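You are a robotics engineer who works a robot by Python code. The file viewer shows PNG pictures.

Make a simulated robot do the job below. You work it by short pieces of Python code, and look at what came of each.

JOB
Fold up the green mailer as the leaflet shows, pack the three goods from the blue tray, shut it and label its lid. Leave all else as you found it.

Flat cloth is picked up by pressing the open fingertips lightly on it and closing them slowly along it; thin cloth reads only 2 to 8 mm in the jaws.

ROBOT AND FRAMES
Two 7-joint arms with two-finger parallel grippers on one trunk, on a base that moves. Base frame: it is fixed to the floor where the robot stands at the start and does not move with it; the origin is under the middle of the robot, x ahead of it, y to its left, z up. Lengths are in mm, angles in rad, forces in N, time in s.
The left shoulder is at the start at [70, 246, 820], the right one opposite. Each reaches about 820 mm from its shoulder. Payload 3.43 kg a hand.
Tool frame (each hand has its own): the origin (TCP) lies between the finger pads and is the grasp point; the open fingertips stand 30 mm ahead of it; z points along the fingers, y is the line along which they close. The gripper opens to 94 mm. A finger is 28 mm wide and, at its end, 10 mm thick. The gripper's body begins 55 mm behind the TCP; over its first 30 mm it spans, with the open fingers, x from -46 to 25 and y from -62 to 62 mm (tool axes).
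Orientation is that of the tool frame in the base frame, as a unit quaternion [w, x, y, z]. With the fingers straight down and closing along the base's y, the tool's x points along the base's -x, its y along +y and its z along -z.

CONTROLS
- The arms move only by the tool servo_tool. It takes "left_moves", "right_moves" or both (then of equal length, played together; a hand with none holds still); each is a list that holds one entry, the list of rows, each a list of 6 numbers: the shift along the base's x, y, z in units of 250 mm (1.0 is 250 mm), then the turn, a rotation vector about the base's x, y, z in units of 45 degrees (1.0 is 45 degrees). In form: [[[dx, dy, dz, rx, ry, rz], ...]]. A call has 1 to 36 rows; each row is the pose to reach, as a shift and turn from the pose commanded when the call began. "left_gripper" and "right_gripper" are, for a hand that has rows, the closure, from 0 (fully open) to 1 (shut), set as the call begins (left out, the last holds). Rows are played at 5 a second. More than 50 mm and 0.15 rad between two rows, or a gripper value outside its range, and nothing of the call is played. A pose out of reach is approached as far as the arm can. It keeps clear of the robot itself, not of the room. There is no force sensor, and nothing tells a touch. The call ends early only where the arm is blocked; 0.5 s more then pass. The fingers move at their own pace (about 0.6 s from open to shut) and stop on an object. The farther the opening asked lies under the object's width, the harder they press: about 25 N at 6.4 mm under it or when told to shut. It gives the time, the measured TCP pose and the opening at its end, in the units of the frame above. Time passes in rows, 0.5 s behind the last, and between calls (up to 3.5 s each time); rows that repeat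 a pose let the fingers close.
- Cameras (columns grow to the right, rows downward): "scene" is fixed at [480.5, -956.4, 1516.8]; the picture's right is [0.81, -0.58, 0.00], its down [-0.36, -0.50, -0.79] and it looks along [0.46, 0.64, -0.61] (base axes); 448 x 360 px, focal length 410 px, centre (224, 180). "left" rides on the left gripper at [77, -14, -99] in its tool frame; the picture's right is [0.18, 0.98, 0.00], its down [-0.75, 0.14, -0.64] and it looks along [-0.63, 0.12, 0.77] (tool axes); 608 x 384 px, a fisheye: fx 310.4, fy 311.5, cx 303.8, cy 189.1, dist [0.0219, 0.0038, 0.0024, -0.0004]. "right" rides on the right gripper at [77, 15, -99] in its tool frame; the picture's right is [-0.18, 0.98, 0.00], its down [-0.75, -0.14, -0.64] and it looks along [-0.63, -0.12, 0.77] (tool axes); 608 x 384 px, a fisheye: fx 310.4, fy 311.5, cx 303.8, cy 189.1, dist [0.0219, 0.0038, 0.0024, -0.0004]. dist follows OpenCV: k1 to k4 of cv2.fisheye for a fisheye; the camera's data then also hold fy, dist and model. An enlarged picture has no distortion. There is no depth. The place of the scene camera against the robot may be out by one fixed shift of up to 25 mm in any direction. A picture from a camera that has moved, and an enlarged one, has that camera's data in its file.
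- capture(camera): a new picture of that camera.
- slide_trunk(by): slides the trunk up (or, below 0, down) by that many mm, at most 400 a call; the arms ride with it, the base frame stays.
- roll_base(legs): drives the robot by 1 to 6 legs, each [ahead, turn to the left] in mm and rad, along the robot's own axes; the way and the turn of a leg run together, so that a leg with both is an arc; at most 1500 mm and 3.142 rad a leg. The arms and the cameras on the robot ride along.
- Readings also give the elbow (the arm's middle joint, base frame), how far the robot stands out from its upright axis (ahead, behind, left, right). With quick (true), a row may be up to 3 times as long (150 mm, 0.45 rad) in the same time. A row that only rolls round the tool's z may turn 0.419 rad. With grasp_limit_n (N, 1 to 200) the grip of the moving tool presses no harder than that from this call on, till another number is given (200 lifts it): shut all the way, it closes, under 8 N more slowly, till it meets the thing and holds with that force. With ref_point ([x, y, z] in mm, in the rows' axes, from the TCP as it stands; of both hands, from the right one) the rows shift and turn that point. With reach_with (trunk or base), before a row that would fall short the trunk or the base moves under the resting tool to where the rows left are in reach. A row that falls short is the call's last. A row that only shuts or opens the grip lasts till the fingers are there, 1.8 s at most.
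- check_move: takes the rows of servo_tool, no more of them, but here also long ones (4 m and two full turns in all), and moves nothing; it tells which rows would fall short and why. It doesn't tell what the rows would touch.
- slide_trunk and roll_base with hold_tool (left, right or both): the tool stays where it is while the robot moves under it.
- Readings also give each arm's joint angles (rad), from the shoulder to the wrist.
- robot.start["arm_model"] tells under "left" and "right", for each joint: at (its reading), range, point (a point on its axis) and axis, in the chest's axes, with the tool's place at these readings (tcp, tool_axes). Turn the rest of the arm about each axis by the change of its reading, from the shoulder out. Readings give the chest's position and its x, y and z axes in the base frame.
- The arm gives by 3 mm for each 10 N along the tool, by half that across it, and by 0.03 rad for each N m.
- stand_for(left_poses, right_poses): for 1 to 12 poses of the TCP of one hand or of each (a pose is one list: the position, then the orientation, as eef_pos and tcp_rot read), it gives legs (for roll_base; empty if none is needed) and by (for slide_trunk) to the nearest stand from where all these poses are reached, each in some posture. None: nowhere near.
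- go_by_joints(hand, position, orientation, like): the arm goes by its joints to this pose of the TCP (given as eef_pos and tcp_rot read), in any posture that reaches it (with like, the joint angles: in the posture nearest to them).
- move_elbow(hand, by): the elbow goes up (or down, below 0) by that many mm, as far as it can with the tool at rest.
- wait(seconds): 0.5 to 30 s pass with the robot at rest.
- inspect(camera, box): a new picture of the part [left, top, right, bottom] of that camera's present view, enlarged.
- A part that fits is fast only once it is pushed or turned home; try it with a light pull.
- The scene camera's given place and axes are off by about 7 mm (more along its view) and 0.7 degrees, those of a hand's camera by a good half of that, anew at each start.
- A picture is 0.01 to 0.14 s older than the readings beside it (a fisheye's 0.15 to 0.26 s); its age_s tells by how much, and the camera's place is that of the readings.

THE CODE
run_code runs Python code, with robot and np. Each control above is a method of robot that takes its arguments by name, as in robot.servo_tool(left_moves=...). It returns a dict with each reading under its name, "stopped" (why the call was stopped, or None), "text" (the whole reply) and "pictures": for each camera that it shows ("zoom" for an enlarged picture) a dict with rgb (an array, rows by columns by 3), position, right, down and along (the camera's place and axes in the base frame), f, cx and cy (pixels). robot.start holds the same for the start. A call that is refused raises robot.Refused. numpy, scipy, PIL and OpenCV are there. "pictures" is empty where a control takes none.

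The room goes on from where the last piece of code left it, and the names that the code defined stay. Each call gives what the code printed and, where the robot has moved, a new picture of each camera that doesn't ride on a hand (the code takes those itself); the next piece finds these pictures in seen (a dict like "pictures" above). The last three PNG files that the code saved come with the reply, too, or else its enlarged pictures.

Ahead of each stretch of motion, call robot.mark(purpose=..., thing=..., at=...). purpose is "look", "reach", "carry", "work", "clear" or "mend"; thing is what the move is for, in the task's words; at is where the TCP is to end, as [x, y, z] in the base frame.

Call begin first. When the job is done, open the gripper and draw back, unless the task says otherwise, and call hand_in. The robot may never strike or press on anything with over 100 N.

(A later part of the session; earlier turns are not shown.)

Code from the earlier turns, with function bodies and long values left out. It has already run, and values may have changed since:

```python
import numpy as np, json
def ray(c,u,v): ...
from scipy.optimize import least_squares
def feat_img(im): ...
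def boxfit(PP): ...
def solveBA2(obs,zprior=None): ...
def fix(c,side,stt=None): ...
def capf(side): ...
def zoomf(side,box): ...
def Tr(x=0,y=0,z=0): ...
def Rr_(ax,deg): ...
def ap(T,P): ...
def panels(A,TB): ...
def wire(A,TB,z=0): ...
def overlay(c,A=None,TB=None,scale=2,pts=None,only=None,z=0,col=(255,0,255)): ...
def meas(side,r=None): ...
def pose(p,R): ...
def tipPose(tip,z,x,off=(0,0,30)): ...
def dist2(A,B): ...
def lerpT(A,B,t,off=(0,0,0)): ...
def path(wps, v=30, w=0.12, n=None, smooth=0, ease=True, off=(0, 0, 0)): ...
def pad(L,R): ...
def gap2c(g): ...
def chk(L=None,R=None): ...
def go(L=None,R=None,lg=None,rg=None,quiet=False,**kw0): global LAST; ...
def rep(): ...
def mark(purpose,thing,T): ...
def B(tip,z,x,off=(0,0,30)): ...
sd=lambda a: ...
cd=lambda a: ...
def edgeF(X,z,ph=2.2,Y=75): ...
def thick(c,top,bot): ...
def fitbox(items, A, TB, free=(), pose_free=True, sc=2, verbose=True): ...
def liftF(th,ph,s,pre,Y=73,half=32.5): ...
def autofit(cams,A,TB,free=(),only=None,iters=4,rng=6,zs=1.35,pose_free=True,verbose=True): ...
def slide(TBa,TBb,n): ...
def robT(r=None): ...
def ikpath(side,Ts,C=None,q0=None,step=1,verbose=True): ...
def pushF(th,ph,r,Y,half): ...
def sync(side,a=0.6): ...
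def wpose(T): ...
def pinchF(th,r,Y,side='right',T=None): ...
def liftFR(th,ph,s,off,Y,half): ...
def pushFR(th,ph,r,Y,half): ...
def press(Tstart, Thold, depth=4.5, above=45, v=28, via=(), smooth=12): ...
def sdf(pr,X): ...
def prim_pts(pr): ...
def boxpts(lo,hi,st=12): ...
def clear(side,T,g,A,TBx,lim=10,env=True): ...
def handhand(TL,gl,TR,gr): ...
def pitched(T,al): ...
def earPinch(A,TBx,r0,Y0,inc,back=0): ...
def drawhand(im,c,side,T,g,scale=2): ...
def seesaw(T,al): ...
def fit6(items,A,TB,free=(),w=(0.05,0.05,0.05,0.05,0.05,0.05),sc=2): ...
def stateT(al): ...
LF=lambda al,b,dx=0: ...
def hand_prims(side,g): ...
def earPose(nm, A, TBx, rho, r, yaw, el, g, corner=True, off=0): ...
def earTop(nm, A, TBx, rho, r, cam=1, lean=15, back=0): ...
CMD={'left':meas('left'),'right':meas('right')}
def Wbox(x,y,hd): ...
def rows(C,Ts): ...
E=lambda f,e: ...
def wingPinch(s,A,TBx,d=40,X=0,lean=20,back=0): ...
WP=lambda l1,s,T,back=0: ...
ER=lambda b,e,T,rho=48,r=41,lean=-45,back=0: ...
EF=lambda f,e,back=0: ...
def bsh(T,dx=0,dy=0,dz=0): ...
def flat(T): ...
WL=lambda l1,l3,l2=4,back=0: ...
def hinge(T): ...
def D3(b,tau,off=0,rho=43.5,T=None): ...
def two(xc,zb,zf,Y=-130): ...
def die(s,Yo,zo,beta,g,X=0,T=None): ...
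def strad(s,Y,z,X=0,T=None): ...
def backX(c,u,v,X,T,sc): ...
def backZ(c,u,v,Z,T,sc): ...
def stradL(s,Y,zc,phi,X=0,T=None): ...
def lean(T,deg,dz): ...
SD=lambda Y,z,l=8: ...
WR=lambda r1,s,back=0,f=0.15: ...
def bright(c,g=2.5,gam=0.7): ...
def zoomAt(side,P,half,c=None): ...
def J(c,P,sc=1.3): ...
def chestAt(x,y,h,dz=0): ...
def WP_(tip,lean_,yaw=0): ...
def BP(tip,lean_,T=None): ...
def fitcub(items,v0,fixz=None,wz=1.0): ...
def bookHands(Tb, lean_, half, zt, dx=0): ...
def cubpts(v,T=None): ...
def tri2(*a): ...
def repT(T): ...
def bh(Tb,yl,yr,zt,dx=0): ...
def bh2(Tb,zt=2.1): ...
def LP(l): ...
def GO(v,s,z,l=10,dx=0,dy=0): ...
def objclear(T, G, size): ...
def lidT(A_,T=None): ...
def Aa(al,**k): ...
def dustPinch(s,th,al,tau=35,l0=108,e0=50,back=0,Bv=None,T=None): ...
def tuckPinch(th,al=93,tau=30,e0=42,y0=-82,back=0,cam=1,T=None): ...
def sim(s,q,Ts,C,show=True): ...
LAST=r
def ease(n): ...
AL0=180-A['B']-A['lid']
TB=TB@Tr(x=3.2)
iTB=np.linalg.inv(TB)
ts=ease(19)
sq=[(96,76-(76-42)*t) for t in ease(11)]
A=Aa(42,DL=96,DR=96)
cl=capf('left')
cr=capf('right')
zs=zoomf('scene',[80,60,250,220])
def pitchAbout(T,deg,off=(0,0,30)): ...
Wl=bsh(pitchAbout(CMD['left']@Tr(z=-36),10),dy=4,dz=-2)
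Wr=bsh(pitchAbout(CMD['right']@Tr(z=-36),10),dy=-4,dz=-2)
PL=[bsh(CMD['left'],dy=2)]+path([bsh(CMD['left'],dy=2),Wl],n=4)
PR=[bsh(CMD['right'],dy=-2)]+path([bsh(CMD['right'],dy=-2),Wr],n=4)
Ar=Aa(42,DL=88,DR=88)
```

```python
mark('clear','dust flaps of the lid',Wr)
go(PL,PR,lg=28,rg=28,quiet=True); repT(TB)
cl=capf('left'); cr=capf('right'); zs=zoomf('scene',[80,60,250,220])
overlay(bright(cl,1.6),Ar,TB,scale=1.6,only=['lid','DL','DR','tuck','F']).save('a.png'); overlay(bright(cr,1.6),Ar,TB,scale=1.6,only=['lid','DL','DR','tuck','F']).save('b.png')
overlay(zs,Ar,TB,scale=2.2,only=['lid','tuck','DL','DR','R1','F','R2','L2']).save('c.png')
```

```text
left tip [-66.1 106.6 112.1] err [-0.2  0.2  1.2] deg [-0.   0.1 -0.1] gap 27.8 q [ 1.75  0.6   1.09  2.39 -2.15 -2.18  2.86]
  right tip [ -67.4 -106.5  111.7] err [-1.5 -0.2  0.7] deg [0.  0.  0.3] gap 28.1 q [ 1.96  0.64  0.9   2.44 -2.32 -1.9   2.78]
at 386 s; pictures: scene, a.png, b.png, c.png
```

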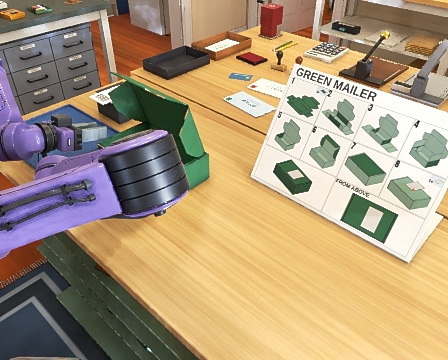

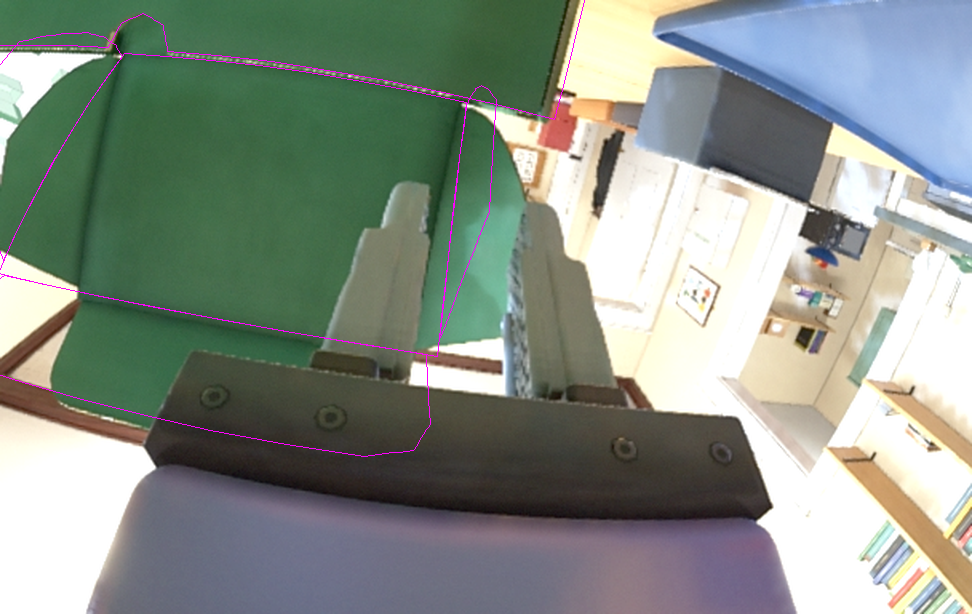

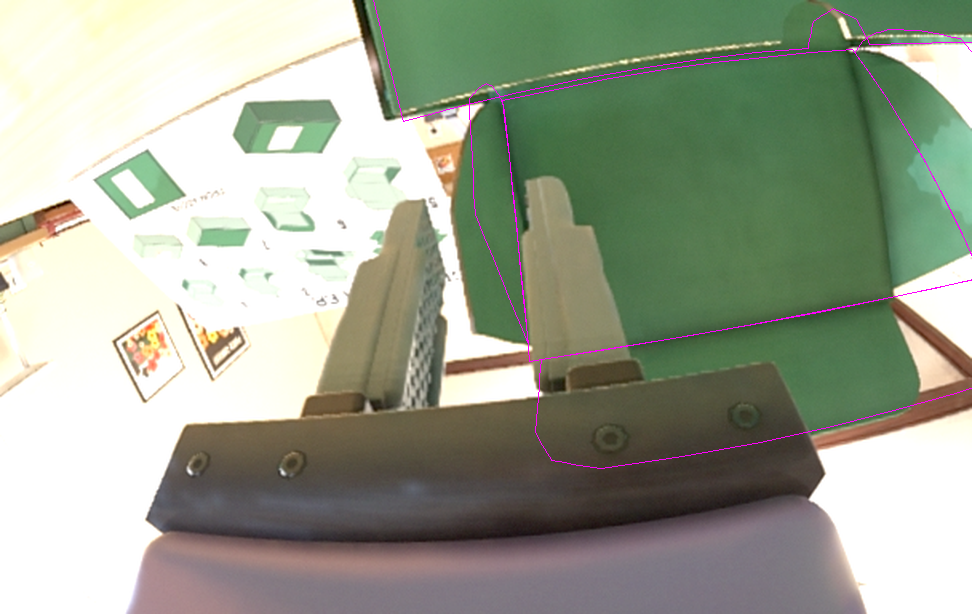

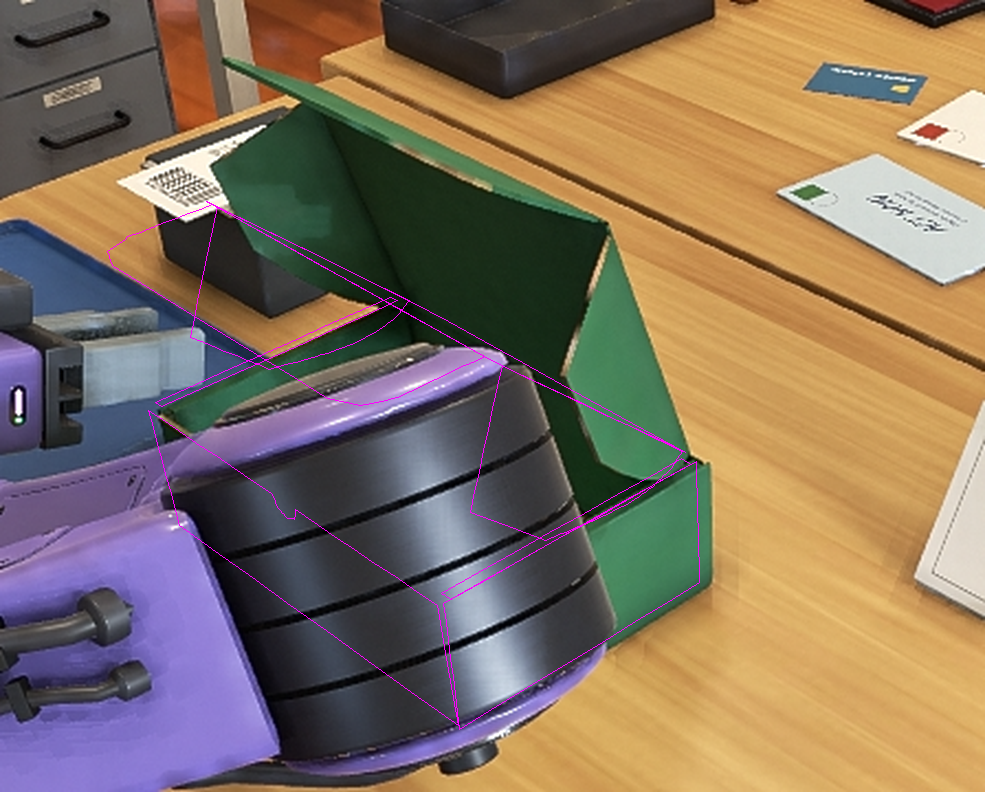

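```python
A0_=Aa(68,DL=45,DR=45,tuck=42,B=88); T0_=TB@Tr(0,-4,0)
its=[(zs,2.2,(608,227),'lid',(155,-109.8,0)),(zs,2.2,(564,377),'DR',(66.2,125,0)),(zs,2.2,(598,458),'DR',(66.2,69,0)),(zs,2.2,(212,165),'DL',(66.2,-125,0)),(zs,2.2,(709,463),'R1',(76.2,80,0)),(zs,2.2,(712,583),'R1',(0,80,0)),(zs,2.2,(160,413),'F',(74.7,-118.2,0)),
     (cr,1.6,(472,331),'DR',(66.2,125,0)),(cr,1.6,(893,296),'lid',(155,109.8,0)),(cl,1.6,(80,295),'lid',(155,-109.8,0))]
def fitpts(its,A,T,free):
    def build(v):
        A2=dict(A)
        for k,a in zip(free,v[3:]): A2[k]=A[k]+a
        return T@Tr(v[0],v[1])@Rr_('z',v[2]),A2
    def res(v):
        T2,A2=build(v); P=panels(A2,T2); r=[]
        for c,sc,uv,pn,x in its:
            o,d=ray(c,uv[0]/sc,uv[1]/sc); r+=list(np.cross(ap(P[pn][0],x)-o,d))
        return np.r_[r,v*0.02]
    s=least_squares(res,np.zeros(3+len(free)),loss='soft_l1',f_scale=2); T2,A2=build(s.x)
    print(wpose(T2),{k:round(A2[k],1) for k in free},np.linalg.norm(s.fun[:3*len(its)].reshape(-1,3),axis=1).round(1)); return T2,A2
print(panels(A0_,TB)['DR'][1],panels(A0_,TB)['DL'][1])
T1_,A1_=fitpts(its,A0_,T0_,('lid','DL','DR'))
TB2,A2=autofit([cl,cr,zs],A1_,T1_,free=('lid','tuck','DL','DR'),only=['DL','DR','R1','F','tuck'],rng=6,iters=5)
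overlay(bright(cl,1.6),A2,TB2,scale=1.6,only=['lid','DL','DR','tuck','F']).save('a.png'); overlay(bright(cr,1.6),A2,TB2,scale=1.6,only=['lid','DL','DR','tuck','F']).save('b.png')
overlay(zs,A2,TB2,scale=2.2,only=['lid','tuck','DL','DR','R1','F','R2','L2']).save('c.png')
```

```text
[(0, 3), (10, 5), (22, 12), (35, 24), (50, 44), (66.2, 69), (66.2, 125), (0, 147.5)] [(0, -3), (10, -5), (22, -12), (35, -24), (50, -44), (66.2, -69), (66.2, -125), (0, -147.5)]
(array([270.2, 143.9,   2.7]), -0.22) {'lid': np.float64(20.9), 'DL': np.float64(52.2), 'DR': np.float64(71.0)} [2.1 0.4 1.4 0.5 1.8 1.  1.6 3.1 4.3 4.7]
n 83 med res 0.5 box in W [269.68 143.66] -0.95 {'lid': 21.2, 'tuck': 42.2, 'DL': 47.4, 'DR': 70.4}
at 386 s; pictures: a.png, b.png, c.png
```

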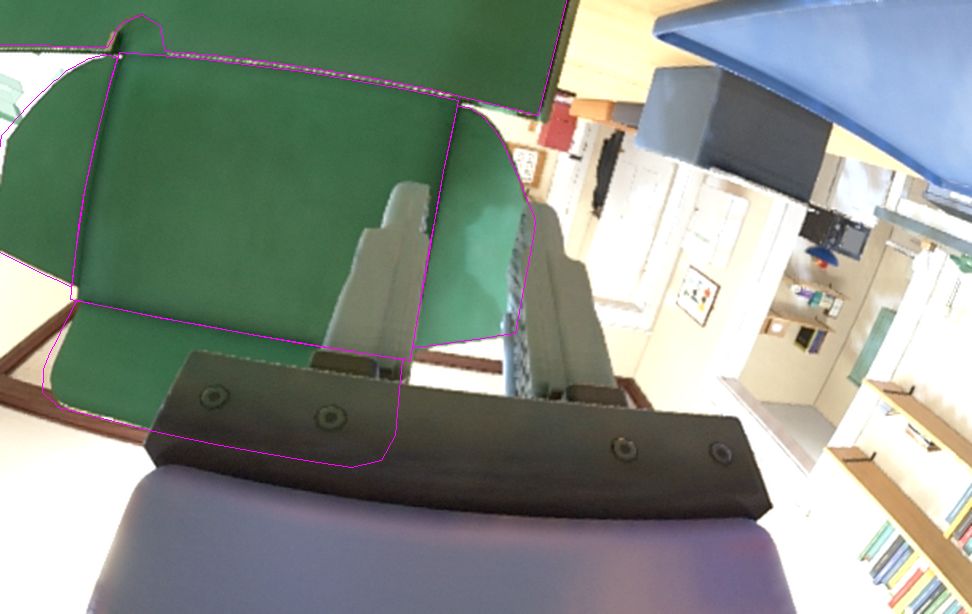

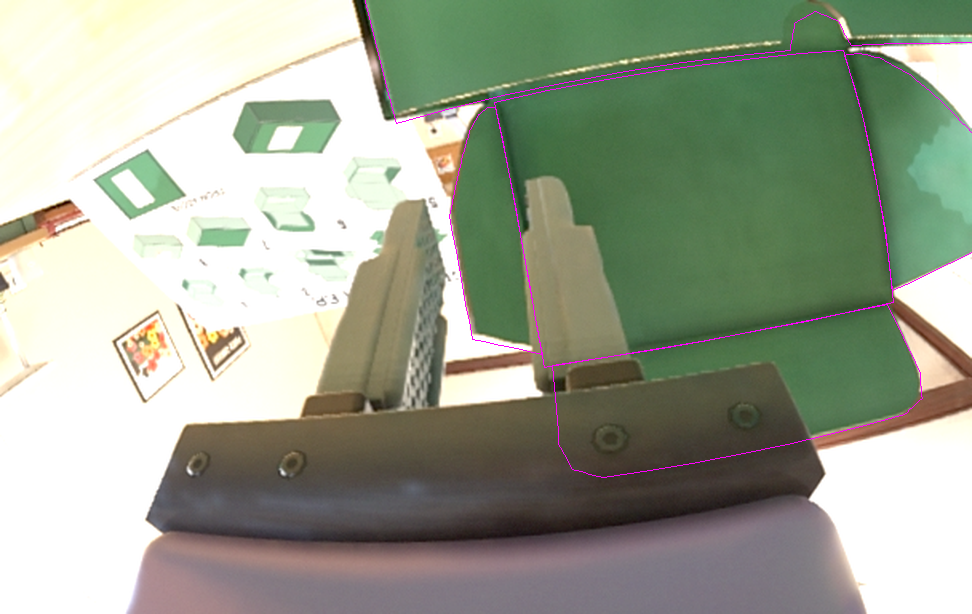

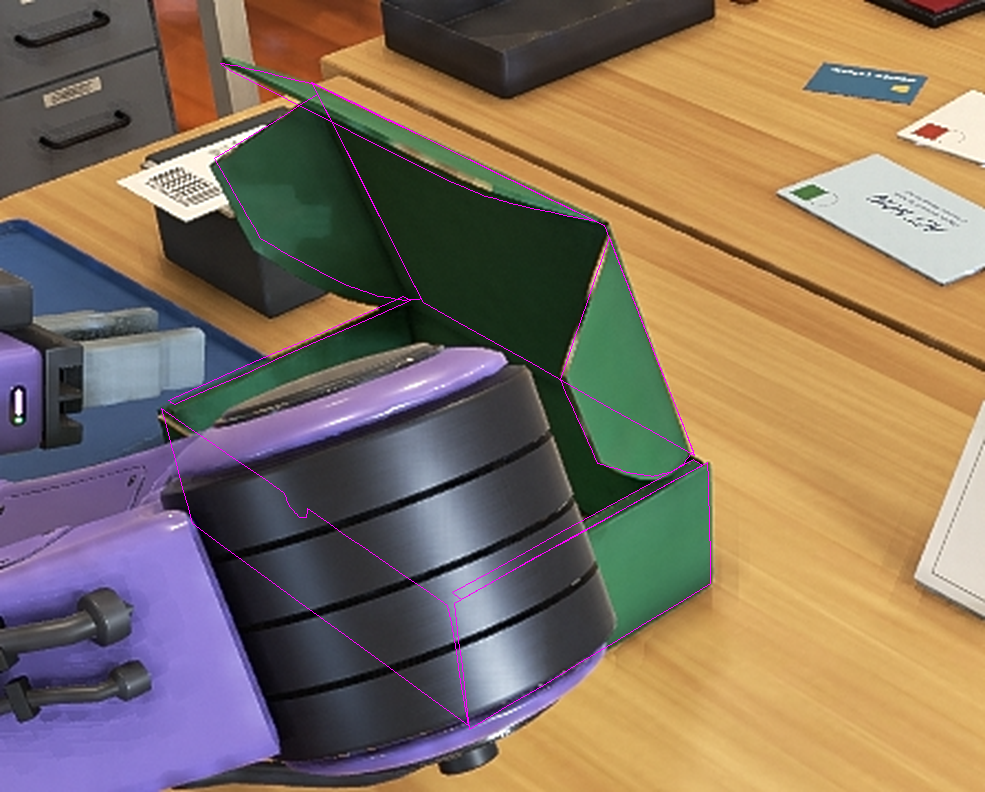

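```python
TB,A=TB2,A2; TB=TB@Tr(0.5,1); iTB=np.linalg.inv(TB); A.update(DL=49,DR=70.5); AL0=180-A['B']-A['lid']; print(AL0)
HLd=dustPinch('L',A['DL'],AL0,back=38); HRd=dustPinch('R',A['DR'],AL0,back=38)
PL=path([CMD['left'],HLd],v=22,w=0.12); PR=path([CMD['right'],HRd],n=len(PL)); print(len(PL))
print([clear('left',T,38,A,TB,12) for T in PL]); print([clear('right',T,38,A,TB,12) for T in PR]); chk(PL,PR)
```

```text
70.79776709666861
9
[{}, {}, {}, {}, {}, {'f+|DL': 9}, {'f+|DL': 10}, {}, {}]
[{}, {}, {}, {}, {}, {}, {}, {}, {}]
check: every row is in reach
at 386 s; pictures: scene
```

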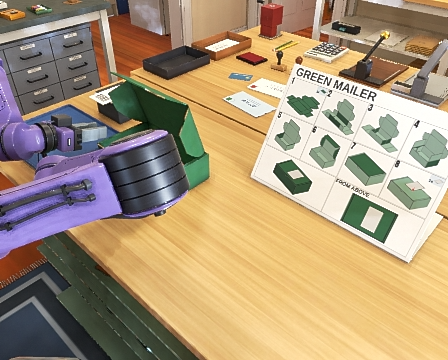

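```python
mark('mend','dust flaps of the lid',dustPinch('R',A['DR'],AL0))
go(PL,PR,lg=38,rg=38,quiet=True); repT(TB)
cl=capf('left'); cr=capf('right')
overlay(bright(cl,1.6),A,TB,scale=1.6,only=['lid','DL','DR','tuck','L2','R2']).save('a.png'); overlay(bright(cr,1.6),A,TB,scale=1.6,only=['lid','DL','DR','tuck','L2','R2']).save('b.png')
```

```text
left tip [-14.6 157.3 186.8] err [ 1.1  0.4 -0. ] deg [ 0.1  0.1 -0.1] gap 38.0 q [ 2.4   1.07  0.87  2.23 -1.68 -0.81  0.8 ]
  right tip [ -28.8 -135.9  183.7] err [-0.4 -2.2  1.3] deg [-0.3  0.1  0.3] gap 38.1 q [ 2.48  0.92  0.78  2.3  -1.91 -0.92  1.47]
at 389 s; pictures: scene, a.png, b.png
```

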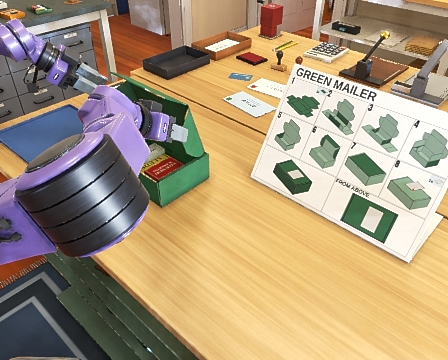

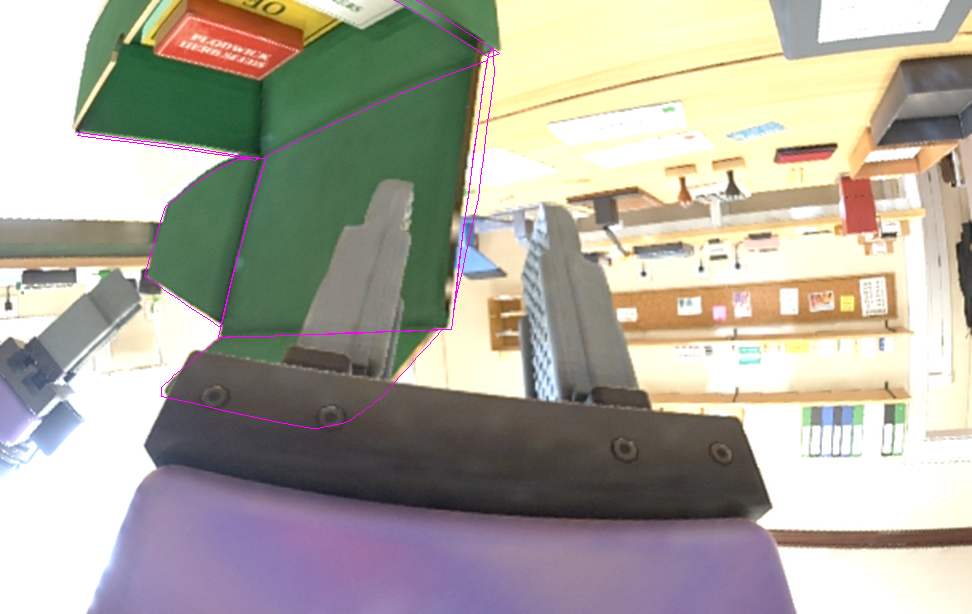

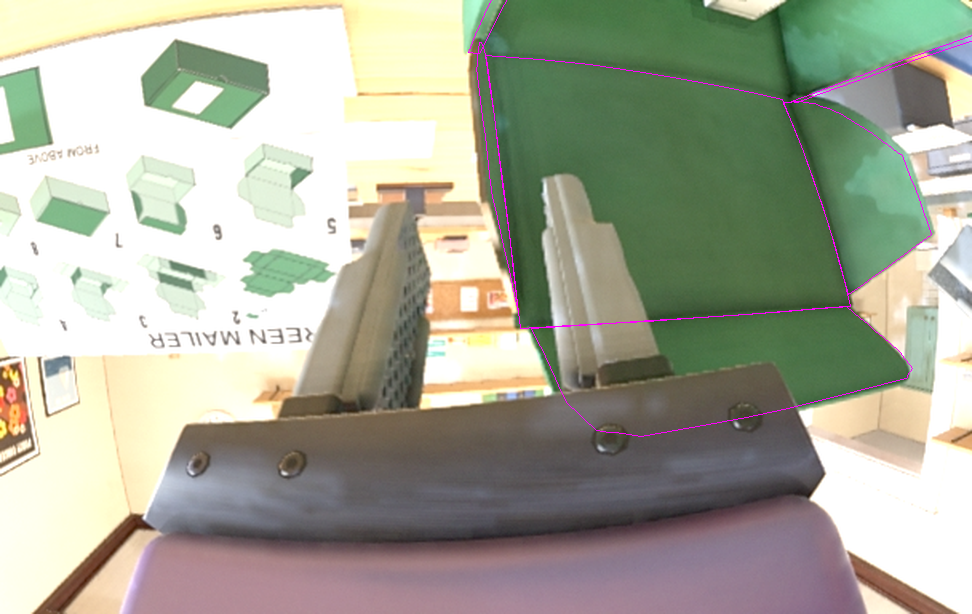

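```python
PLp,PRp=dustPinch('L',49.5,AL0),dustPinch('R',70,AL0)
go(path([CMD['left'],PLp],n=4),path([CMD['right'],PRp],n=4),quiet=True)
go([PLp],[PRp],lg=0,rg=0,quiet=True); repT(TB)
if 1.2<LAST['left_finger_gap']<8 and 1.2<LAST['right_finger_gap']<8:
    ts=ease(17); sm=lambda x:(lambda y:y*y*(3-2*y))(np.clip(x,0,1))
    fr=[np.clip(t/0.5,0,1) for t in ts]; fa=[sm((t-0.33)/0.67*0.5+0)*2 if t>0.33 else 0 for t in ts]
    fr=[np.sin(f*np.pi/2) for f in fr]; fa=[np.clip((t-0.36)/0.64,0,1)**1.3 for t in ts]
    PL=[dustPinch('L',49.5+(96-49.5)*a,AL0-(AL0-42)*b) for a,b in zip(fr,fa)]; PR=[dustPinch('R',70+26*a,AL0-(AL0-42)*b) for a,b in zip(fr,fa)]
    print([(round(49.5+46.5*a),round(AL0-(AL0-42)*b)) for a,b in zip(fr,fa)]); print(np.max([dist2(a,b) for a,b in zip(PL[:-1],PL[1:])],0))
    r=chk(PL,PR)
    if 'every row is in reach' in r['text']:
        mark('mend','lid of the mailer',PR[-1])
        go(PL,PR,quiet=True); repT(TB); A=Aa(42,DL=96,DR=96)
cl=capf('left'); cr=capf('right'); zs=zoomf('scene',[80,60,250,220])
overlay(bright(cl,1.6),A,TB,scale=1.6,only=['lid','DL','DR','tuck','F']).save('a.png'); overlay(bright(cr,1.6),A,TB,scale=1.6,only=['lid','DL','DR','tuck','F']).save('b.png')
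overlay(zs,A,TB,scale=2.2,only=['lid','tuck','DL','DR','R1','F','R2','L2']).save('c.png')
```

```text
left tip [  8.3 141.6 163.6] err [-1.5 -0.6  0.8] deg [-0.1  0.  -0.2] gap 1.9 q [ 2.28  0.98  0.91  2.14 -1.8  -0.75  0.89]
  right tip [   0.3 -127.   160.5] err [-1.1 -0.3  0.7] deg [0.  0.1 0.3] gap 1.9 q [ 2.37  0.85  0.79  2.19 -2.01 -0.85  1.5 ]
[(56, 71), (62, 71), (68, 71), (75, 71), (82, 71), (88, 71), (93, 70), (96, 68), (96, 65), (96, 62), (96, 59), (96, 56), (96, 52), (96, 50), (96, 47), (96, 44), (96, 42)]
[8.57 0.12]
check: every row is in reach
  left tip [-32.  105.2 112.2] err [0.2 0.6 3.4] deg [ 0.5 -0.3 -0.1] gap 2.3 q [ 1.85  0.45  0.88  2.24 -2.3  -2.14  3.01]
  right tip [ -32.8 -105.8  109.8] err [-0.6 -1.2  1. ] deg [-0.3 -0.5  0.1] gap 1.6 q [ 1.89  0.55  0.82  2.28 -2.5  -1.97  2.92]
at 394 s; pictures: scene, a.png, b.png, c.png
```

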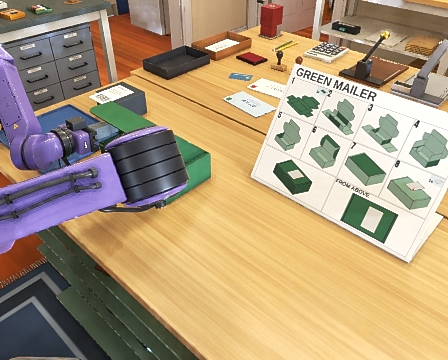

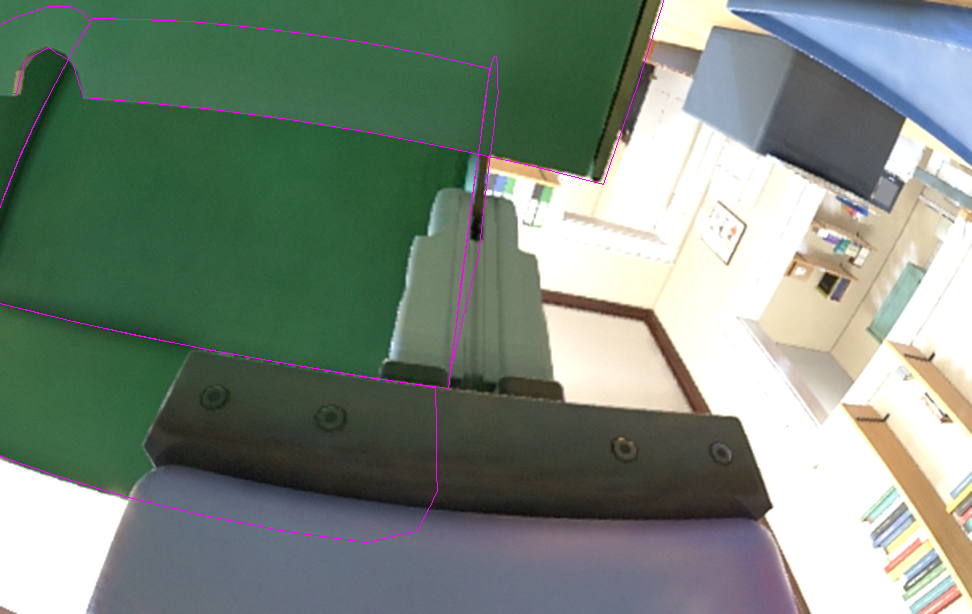

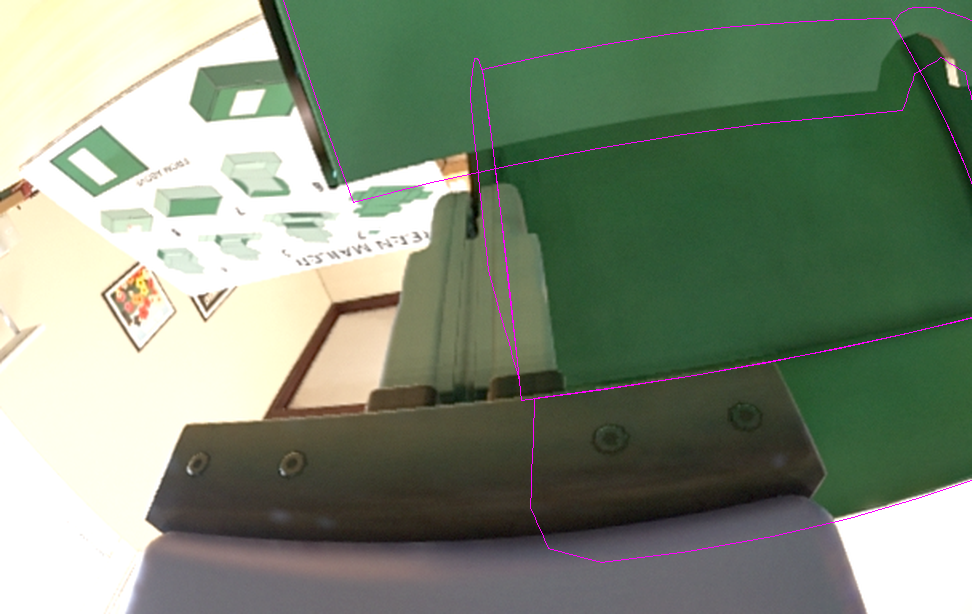

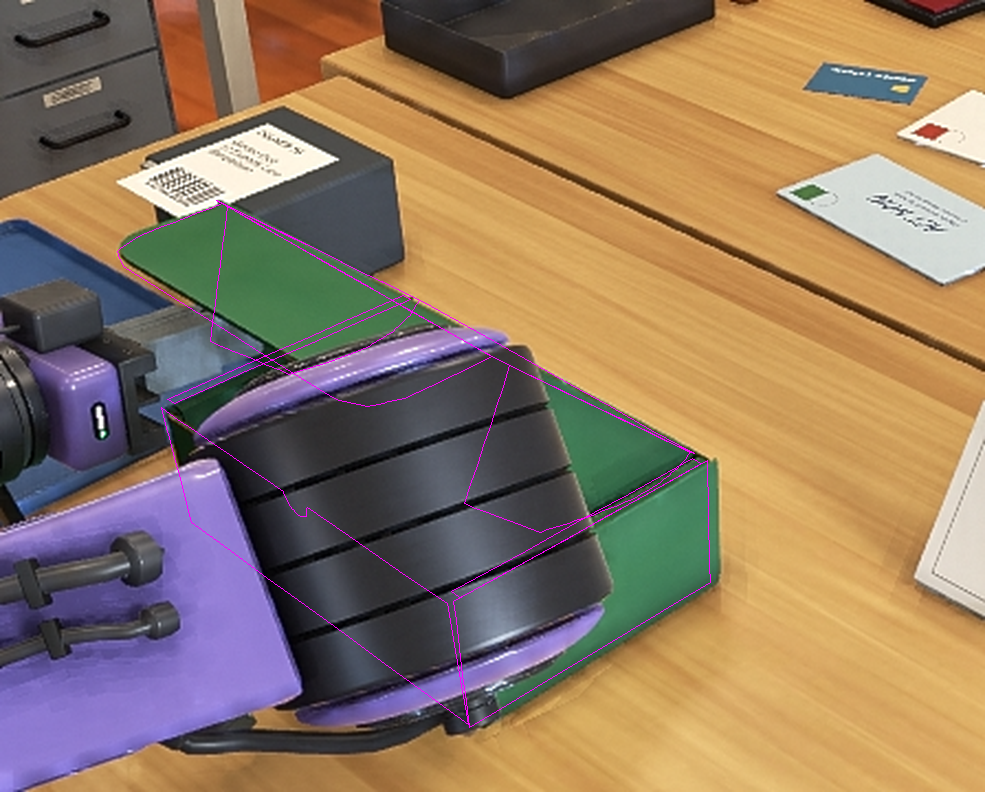

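```python
A['B']=89; A=Aa(42.5,DL=88,DR=96)
def Apose(al,l0=114,Y=0,up=0,al0=42.5,T=None):
    T=TB if T is None else T
    Tl=np.linalg.inv(T)@lidT(Aa(al),T); n=-Tl[:3,2]
    P=ap(Tl,(l0-4*np.radians(al0-al),Y,-1.35-up)); tip=P+4*n+np.array([4.5,0,-4])
    return T@tipPose(tip,(0,0,-1),(0,1,0))
TA=Apose(42.5,up=0.5)
Wl=bsh(pitchAbout(CMD['left']@Tr(z=-36),10),dy=4,dz=-2)
P1=[bsh(CMD['left'],dy=2)]+path([bsh(CMD['left'],dy=2),Wl],n=4)
def mixT(Ta,Tb,t,tip):
    R=lerpT(Ta,Tb,t)[:3,:3]; return pose(ap(TB,tip)-R@[0,0,30],R)
wps=[Wl,mixT(Wl,TA,0.15,(-66,146,128)),mixT(Wl,TA,0.45,(-40,148,190)),mixT(Wl,TA,0.8,(-5,90,205)),Apose(42.5,up=30,Y=8),Apose(42.5,up=8)]
P2=path(wps,v=26,w=0.125,smooth=16); print(len(P2))
print([clear('left',T,28,A,TB,10) for T in P1]); print([clear('left',T,28 if i<2 else 0,A,TB,14) for i,T in enumerate(P2)])
print([handhand(T,0,CMD['right'],2) for T in P2[::2]])
chk(P1+P2+[TA,Apose(20),Apose(0)]); print(ap(iTB,ap(TA,(0,0,30))))
```

```text
21
[{'f+|DL': 5}, {'f+|DL': 6}, {'f+|DL': 6}, {'f+|DL': 8}, {}]
[{'f-|DL': 14}, {'f-|DL': 12}, {}, {}, {}, {}, {}, {}, {}, {}, {}, {}, {}, {}, {}, {}, {}, {}, {}, {}, {'f+|lid': 12, 'f-|lid': 6}]
[98, 137, 157, 173, 191, 187, 176, 167, 147, 123, 92]
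check: every row is in reach
[  4.41   0.   150.67]
at 394 s; pictures: scene
```

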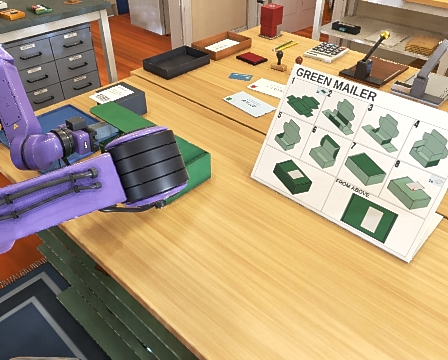

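```python
mark('clear','left dust flap of the lid',Wl)
go(P1,lg=28,quiet=True)
mark('reach','lid of the mailer',TA)
go(P2,lg=0,quiet=True); repT(TB)
cl=capf('left'); cr=capf('right'); zs=zoomf('scene',[80,60,250,220])
overlay(bright(cl,1.2),A,TB,scale=1.6,only=['lid','DL','tuck','L2','L1']).save('a.png'); overlay(bright(cr,1.6),A,TB,scale=1.6,only=['lid','DL','DR','tuck','F']).save('b.png')
overlay(zs,A,TB,scale=2.2,only=['lid','tuck','DL','DR','R1','F','R2','L2']).save('c.png')
```

```text
left tip [  9.4   1.1 156.6] err [-0.1  0.9  0.4] deg [0.4 0.  0.2] gap 0.0 q [ 1.99  0.04  1.2   0.99 -0.45 -1.86 -0.08]
  right tip [ -33.1 -106.   109.3] err [-0.8 -1.5  0.9] deg [-0.2  0.3  0.1] gap 1.6 q [ 1.9   0.56  0.82  2.29 -2.49 -1.96  2.9 ]
at 400 s; pictures: scene, a.png, b.png, c.png
```

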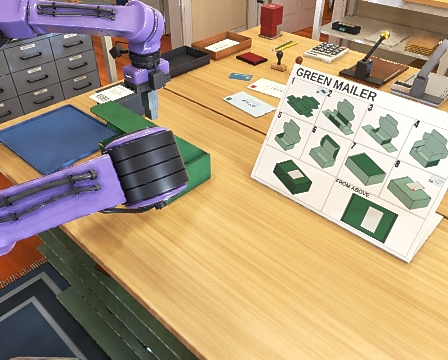

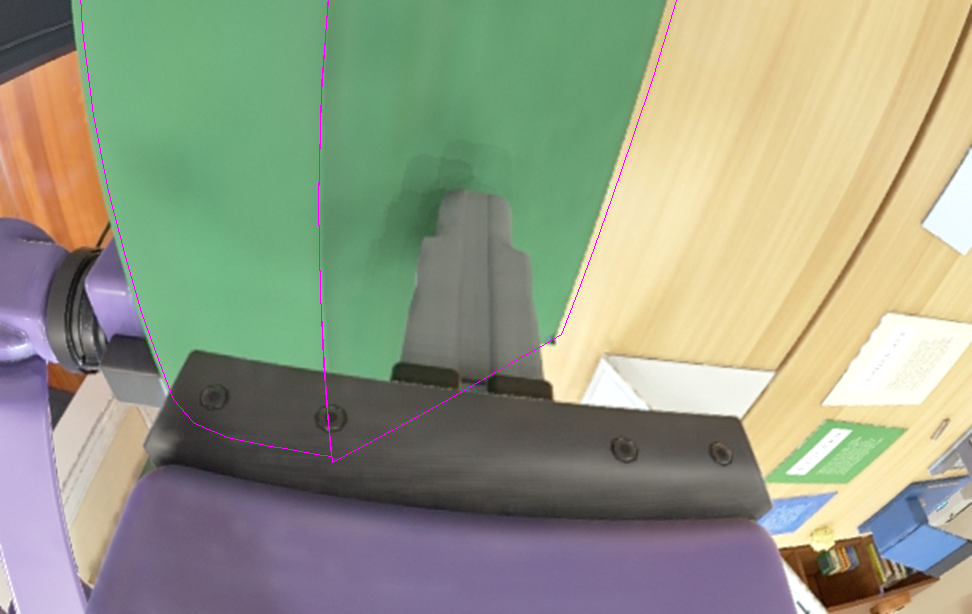

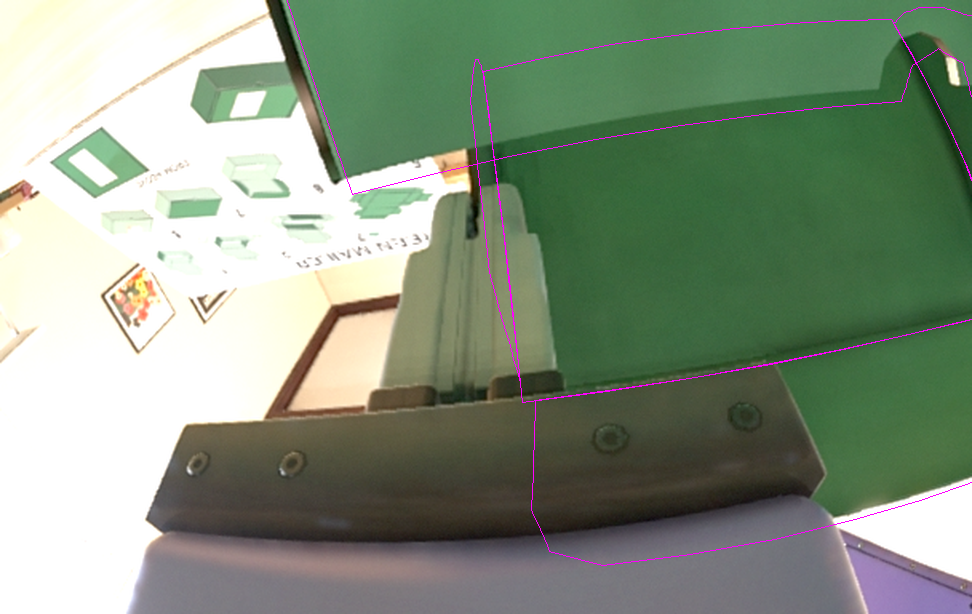

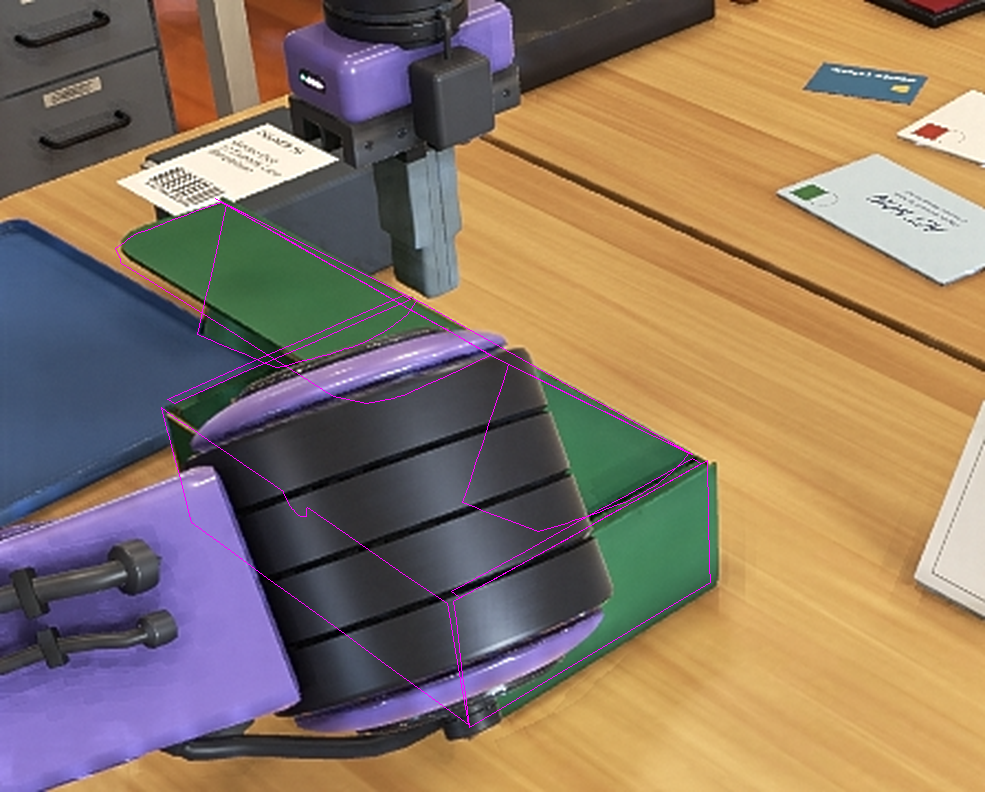

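```python
TA=Apose(42.5,up=-1)
mark('work','lid of the mailer',TA)
go([Apose(42.5,up=4),Apose(42.5,up=1),TA],quiet=True); repT(TB)
GB=60
def Bpose(al,th,beta,b,up=0,Y=0,T=None):
    T=TB if T is None else T
    Tt=np.linalg.inv(T)@panels(Aa(al,tuck=th),T)['tuck'][0]
    return T@tipPose(ap(Tt,(b,Y,-5.85-up)),(sd(beta),0,-cd(beta)),(0,-1,0),off=(0,-(GB/2+4.5),25.5))
A=Aa(42,DL=88,DR=88,tuck=42)
Wr=bsh(pitchAbout(CMD['right']@Tr(z=-36),10),dy=-4,dz=-2)
P1=[bsh(CMD['right'],dy=-2)]+path([bsh(CMD['right'],dy=-2),Wr],n=4)
HB=Bpose(42,42,38,51,up=9)
wps=[Wr,mixT(Wr,HB,0.15,(-80,-150,125)),mixT(Wr,HB,0.6,(-112,-150,185)),mixT(Wr,HB,0.9,(-118,-75,192)),Bpose(42,42,38,53,up=24,Y=-12),HB]
P2=path(wps,v=26,w=0.125,smooth=16); print(len(P2))
print([clear('right',T,28,A,TB,10) for T in P1]); print([clear('right',T,GB,A,TB,14) for i,T in enumerate(P2)])
print([handhand(TA,0,T,GB) for T in P2[::2]])
def tuckseq(n=18):
    out=[]
    for t in ease(n):
        u=min(1,t/0.78); th=42+66*np.sin(u*np.pi/2)**1.15; al=42-11*u-8.5*max(0,(t-0.78)/0.22)
        out.append((al,th,38+20*u,51-6*u))
    return out
sq=tuckseq(); print([(round(a),round(t)) for a,t,_,_ in sq])
print([clear('right',Bpose(*s),GB,Aa(s[0],tuck=s[1]),TB,14) for s in sq[::3]+[sq[-1]]]); print([handhand(Apose(s[0]),0,Bpose(*s),GB) for s in sq[::3]+[sq[-1]]])
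chk([TA]*(len(P1)+len(P2[1::2]))+[Apose(s[0]) for s in sq[2::3]],P1+P2[1::2]+[Bpose(*s) for s in sq[2::3]])
zs=zoomf('scene',[120,90,190,150]); overlay(zs,None,None,scale=2).save('a.png')
```

```text
left tip [  5.2  -0.1 153.2] err [ 1.6 -0.1  3.6] deg [ 0.  -0.4  0.2] gap 0.0 q [ 1.99  0.06  1.2   1.04 -0.46 -1.83 -0.07]
  right tip [ -33.9 -104.8  108.8] err [-1.7 -0.4  0.1] deg [-0.2 -0.2  0.3] gap 1.6 q [ 1.9   0.55  0.82  2.29 -2.5  -1.96  2.91]
19
[{'f-|DR': 5}, {'f-|DR': 6}, {'f-|DR': 6}, {'f-|DR': 8}, {}]
[{}, {}, {}, {}, {}, {}, {}, {}, {}, {}, {}, {}, {}, {}, {}, {}, {}, {}, {'f-|tuck': 8}]
[91, 115, 125, 130, 133, 120, 86, 53, 42, 49]
[(41, 46), (41, 50), (40, 55), (40, 61), (39, 68), (38, 76), (37, 83), (36, 90), (35, 96), (34, 101), (33, 105), (32, 107), (31, 108), (29, 108), (27, 108), (26, 108), (24, 108), (22, 108)]
[{'f-|tuck': 0}, {'f-|tuck': 0}, {'f-|tuck': 0}, {'f-|tuck': -1}, {'f-|tuck': -1}, {'f-|tuck': -2}, {'f-|F': 12, 'f-|tuck': -1}]
[55, 66, 62, 51, 46, 47, 47]
check: right hand would fall short: row 7, 8, 9, 10, 11, 12 (row 7: joint 4 at its end (1 is at the shoulder); short by 24.0 mm and 0.175 rad; another posture of the arm reaches the last pose; with reach_with the robot looks for a place from which the rows are in reach)
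at 401 s; pictures: scene, a.png
```

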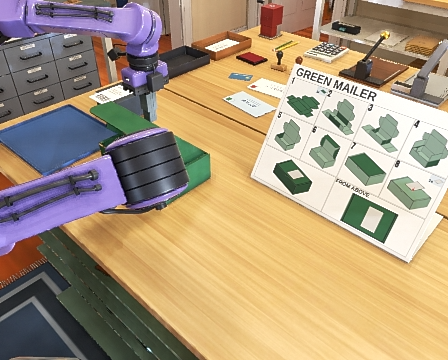

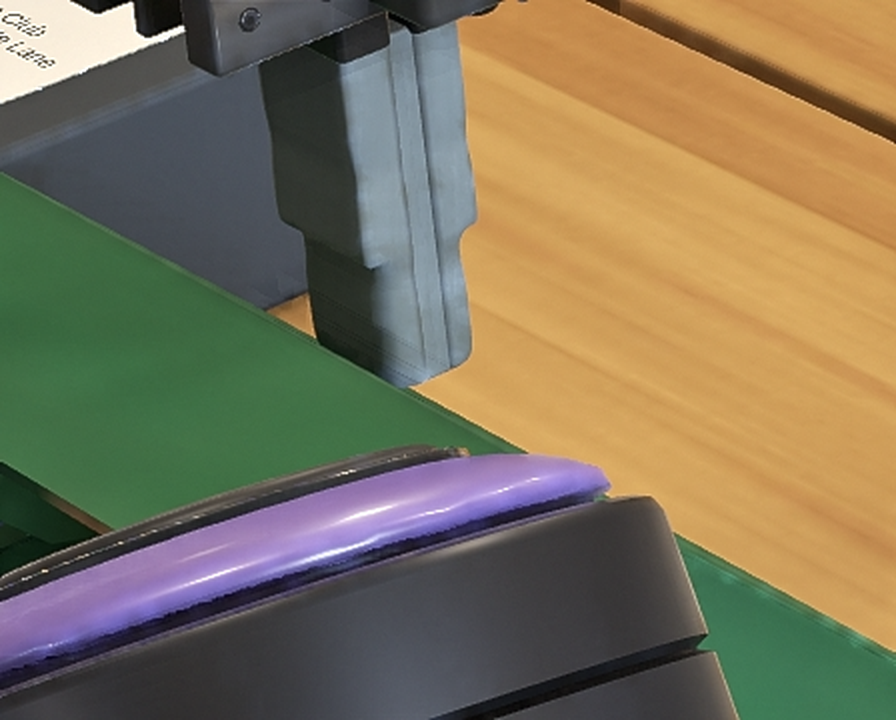

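```python
def PRl(tip,beta,roll): 
    # beta from vertical; roll 0: camera forward/down, +90: camera to the right
    return TB@Tr(*tip)@LP(beta)@Tr(z=30)@Rr_('z',-roll)@Tr(z=-30)
print(dist2(PRl(ap(iTB,ap(HB,(0,0,30))),38,90),HB), ap(iTB,ap(HB,(0,0,30))))
wps=[Wr,PRl((-62,-150,113),64,3),PRl((-55,-176,150),44,25),PRl((-85,-150,200),36,62),PRl((-118,-70,190),38,86),Bpose(41,42,38,53,up=26,Y=-12),Bpose(41,42,38,51,up=10)]
P2=path(wps,v=26,w=0.125,smooth=16); print(len(P2))
print([clear('right',T,GB,A,TB,14) for i,T in enumerate(P2)])
print([handhand(TA,0,T,GB) for T in P2[::2]])
chk([TA]*(len(P1)+len(P2))+[Apose(s[0]) for s in sq[2::3]],P1+P2+[Bpose(*s) for s in sq[2::3]])
```

```text
(np.float64(0.0), np.float64(2.1420849872268358e-16)) [-110.6     0.    167.12]
21
[{}, {'f+|DR': 7}, {'f+|DR': 5}, {'f+|DR': 7}, {'f+|DR': 11}, {}, {}, {}, {}, {}, {}, {}, {}, {}, {}, {}, {}, {}, {}, {}, {'f-|tuck': 6}]
[90, 110, 117, 116, 114, 110, 106, 78, 51, 44, 51]
check: every row is in reach
at 401 s; pictures: scene
```

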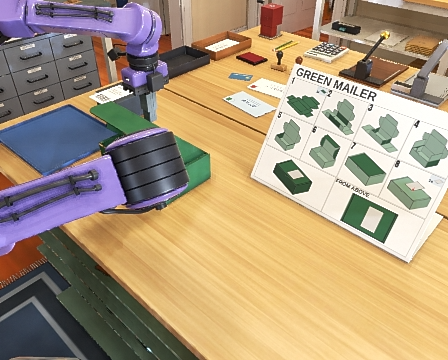

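```python
wps=[Wr,PRl((-70,-150,113),62,3),PRl((-58,-176,150),43,25),PRl((-85,-150,200),36,62),PRl((-118,-70,190),38,86),Bpose(41,42,38,53,up=26,Y=-12),Bpose(41,42,38,51,up=12)]
P2=path(wps,v=26,w=0.125,smooth=16); print([clear('right',T,GB,A,TB,14) for i,T in enumerate(P2)])
chk(R=P1+P2)
mark('clear','right dust flap of the lid',Wr)
go(R=P1,rg=28,quiet=True); repT(TB)
cl=capf('left'); cr=capf('right'); zs=zoomf('scene',[80,60,250,220])
overlay(bright(cl,1.2),A,TB,scale=1.6,only=['lid','DL','tuck','L2','L1']).save('a.png'); overlay(bright(cr,1.6),A,TB,scale=1.6,only=['lid','DL','DR','tuck','F']).save('b.png')
overlay(zs,A,TB,scale=2.2,only=['lid','tuck','DL','DR','R1','F','R2','L2']).save('c.png')
```

```text
[{}, {'f+|DR': 12}, {'f+|DR': 11}, {'f+|DR': 12}, {}, {}, {}, {}, {}, {}, {}, {}, {}, {}, {}, {}, {}, {}, {}, {}, {'f-|tuck': 8}]
check: every row is in reach
  left tip [  4.    0.3 150.6] err [0.6 0.3 1. ] deg [0.1 0.1 0. ] gap 0.0 q [ 1.99  0.06  1.2   1.04 -0.46 -1.83 -0.07]
  right tip [ -68.9 -107.6  111.7] err [-1.  -1.4  0.6] deg [ 0.  -0.1  0.4] gap 28.0 q [ 1.99  0.63  0.87  2.43 -2.31 -1.89  2.81]
at 403 s; pictures: scene, a.png, b.png, c.png
```

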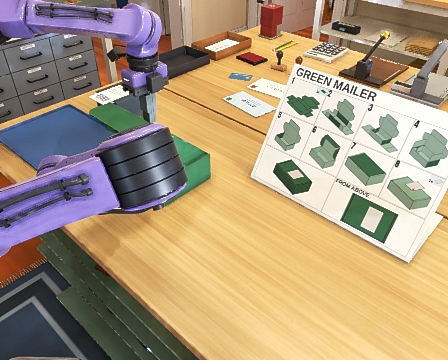

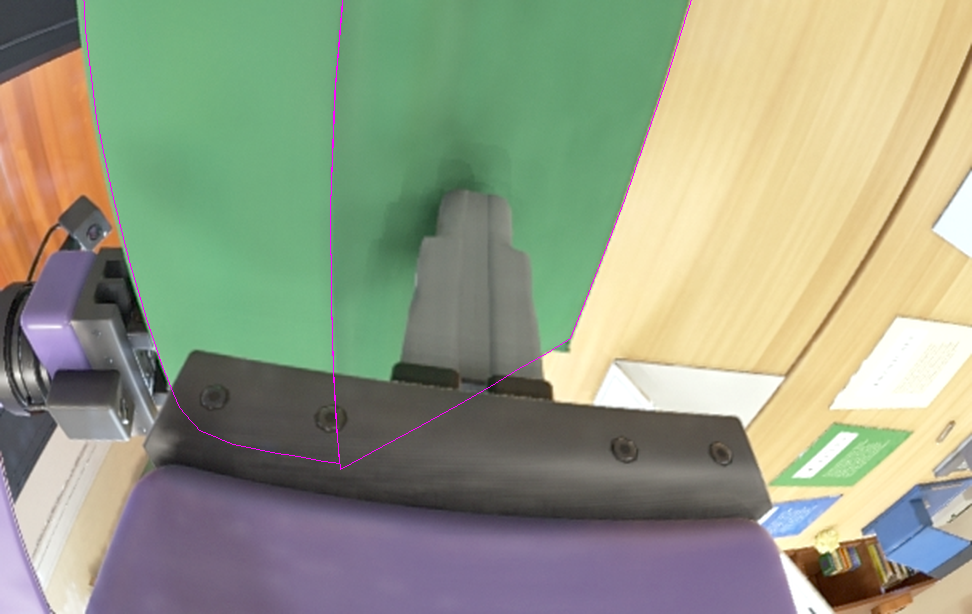

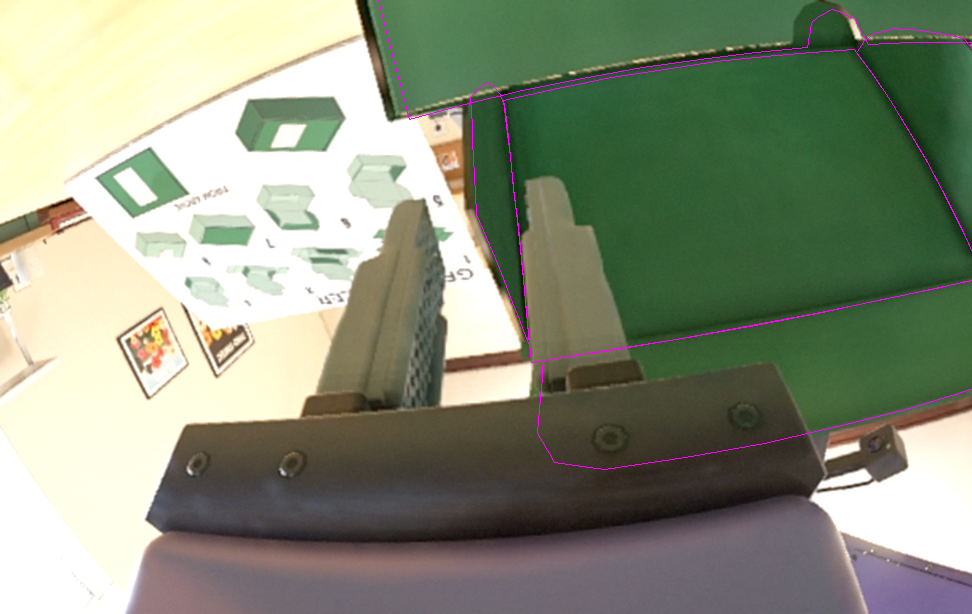

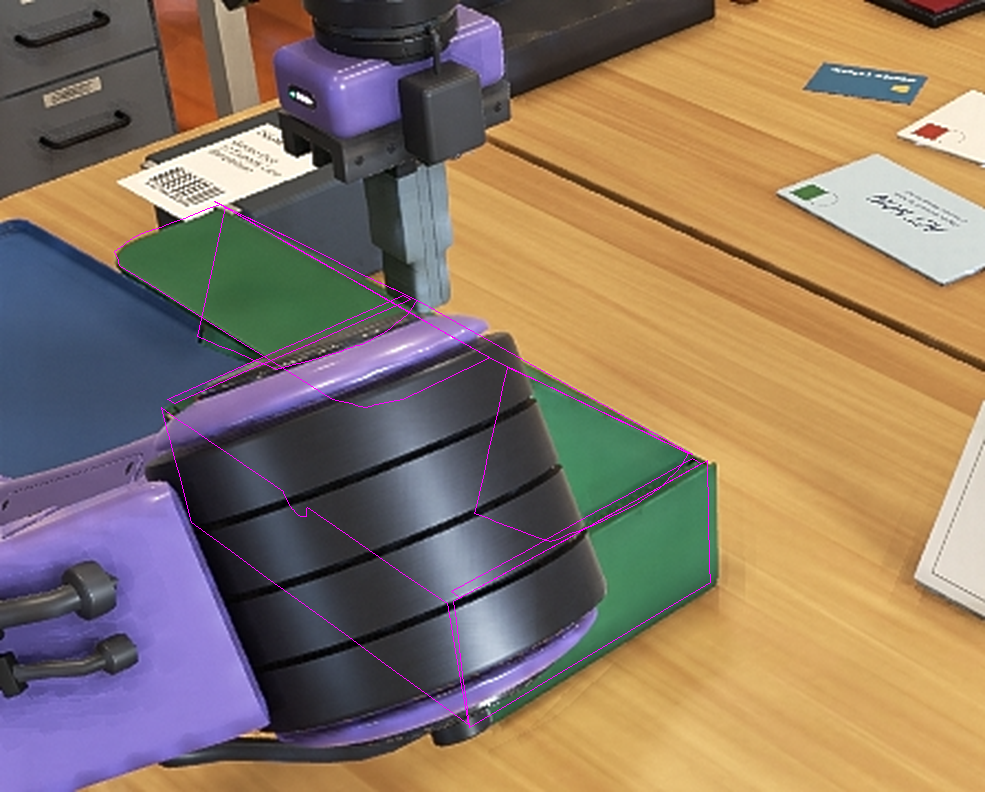

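```python
mark('reach','tuck flap of the lid',P2[-1])
go(R=P2,rg=GB,quiet=True); repT(TB)
cl=capf('left'); cr=capf('right'); zs=zoomf('scene',[80,60,250,220])
A=Aa(41,DL=88,DR=88,tuck=42)
overlay(bright(cl,1.2),A,TB,scale=1.6,only=['lid','DL','tuck','L2','L1']).save('a.png'); overlay(bright(cr,1.3),A,TB,scale=1.6,only=['lid','DL','DR','tuck','F','R2','R1']).save('b.png')
overlay(zs,A,TB,scale=2.2,only=['lid','tuck','DL','DR','R1','F','R2','L2']).save('c.png')
```

```text
left tip [  3.8   0.4 150.3] err [0.5 0.3 0.7] deg [0.2 0.1 0. ] gap 0.0 q [ 1.99  0.06  1.2   1.04 -0.46 -1.83 -0.07]
  right tip [-113.    -0.9  167.9] err [-0.2 -0.9  0.8] deg [0.  0.1 0. ] gap 60.0 q [ 2.54  0.29  1.03  2.16 -1.24 -1.2   0.52]
at 407 s; pictures: scene, a.png, b.png, c.png
```

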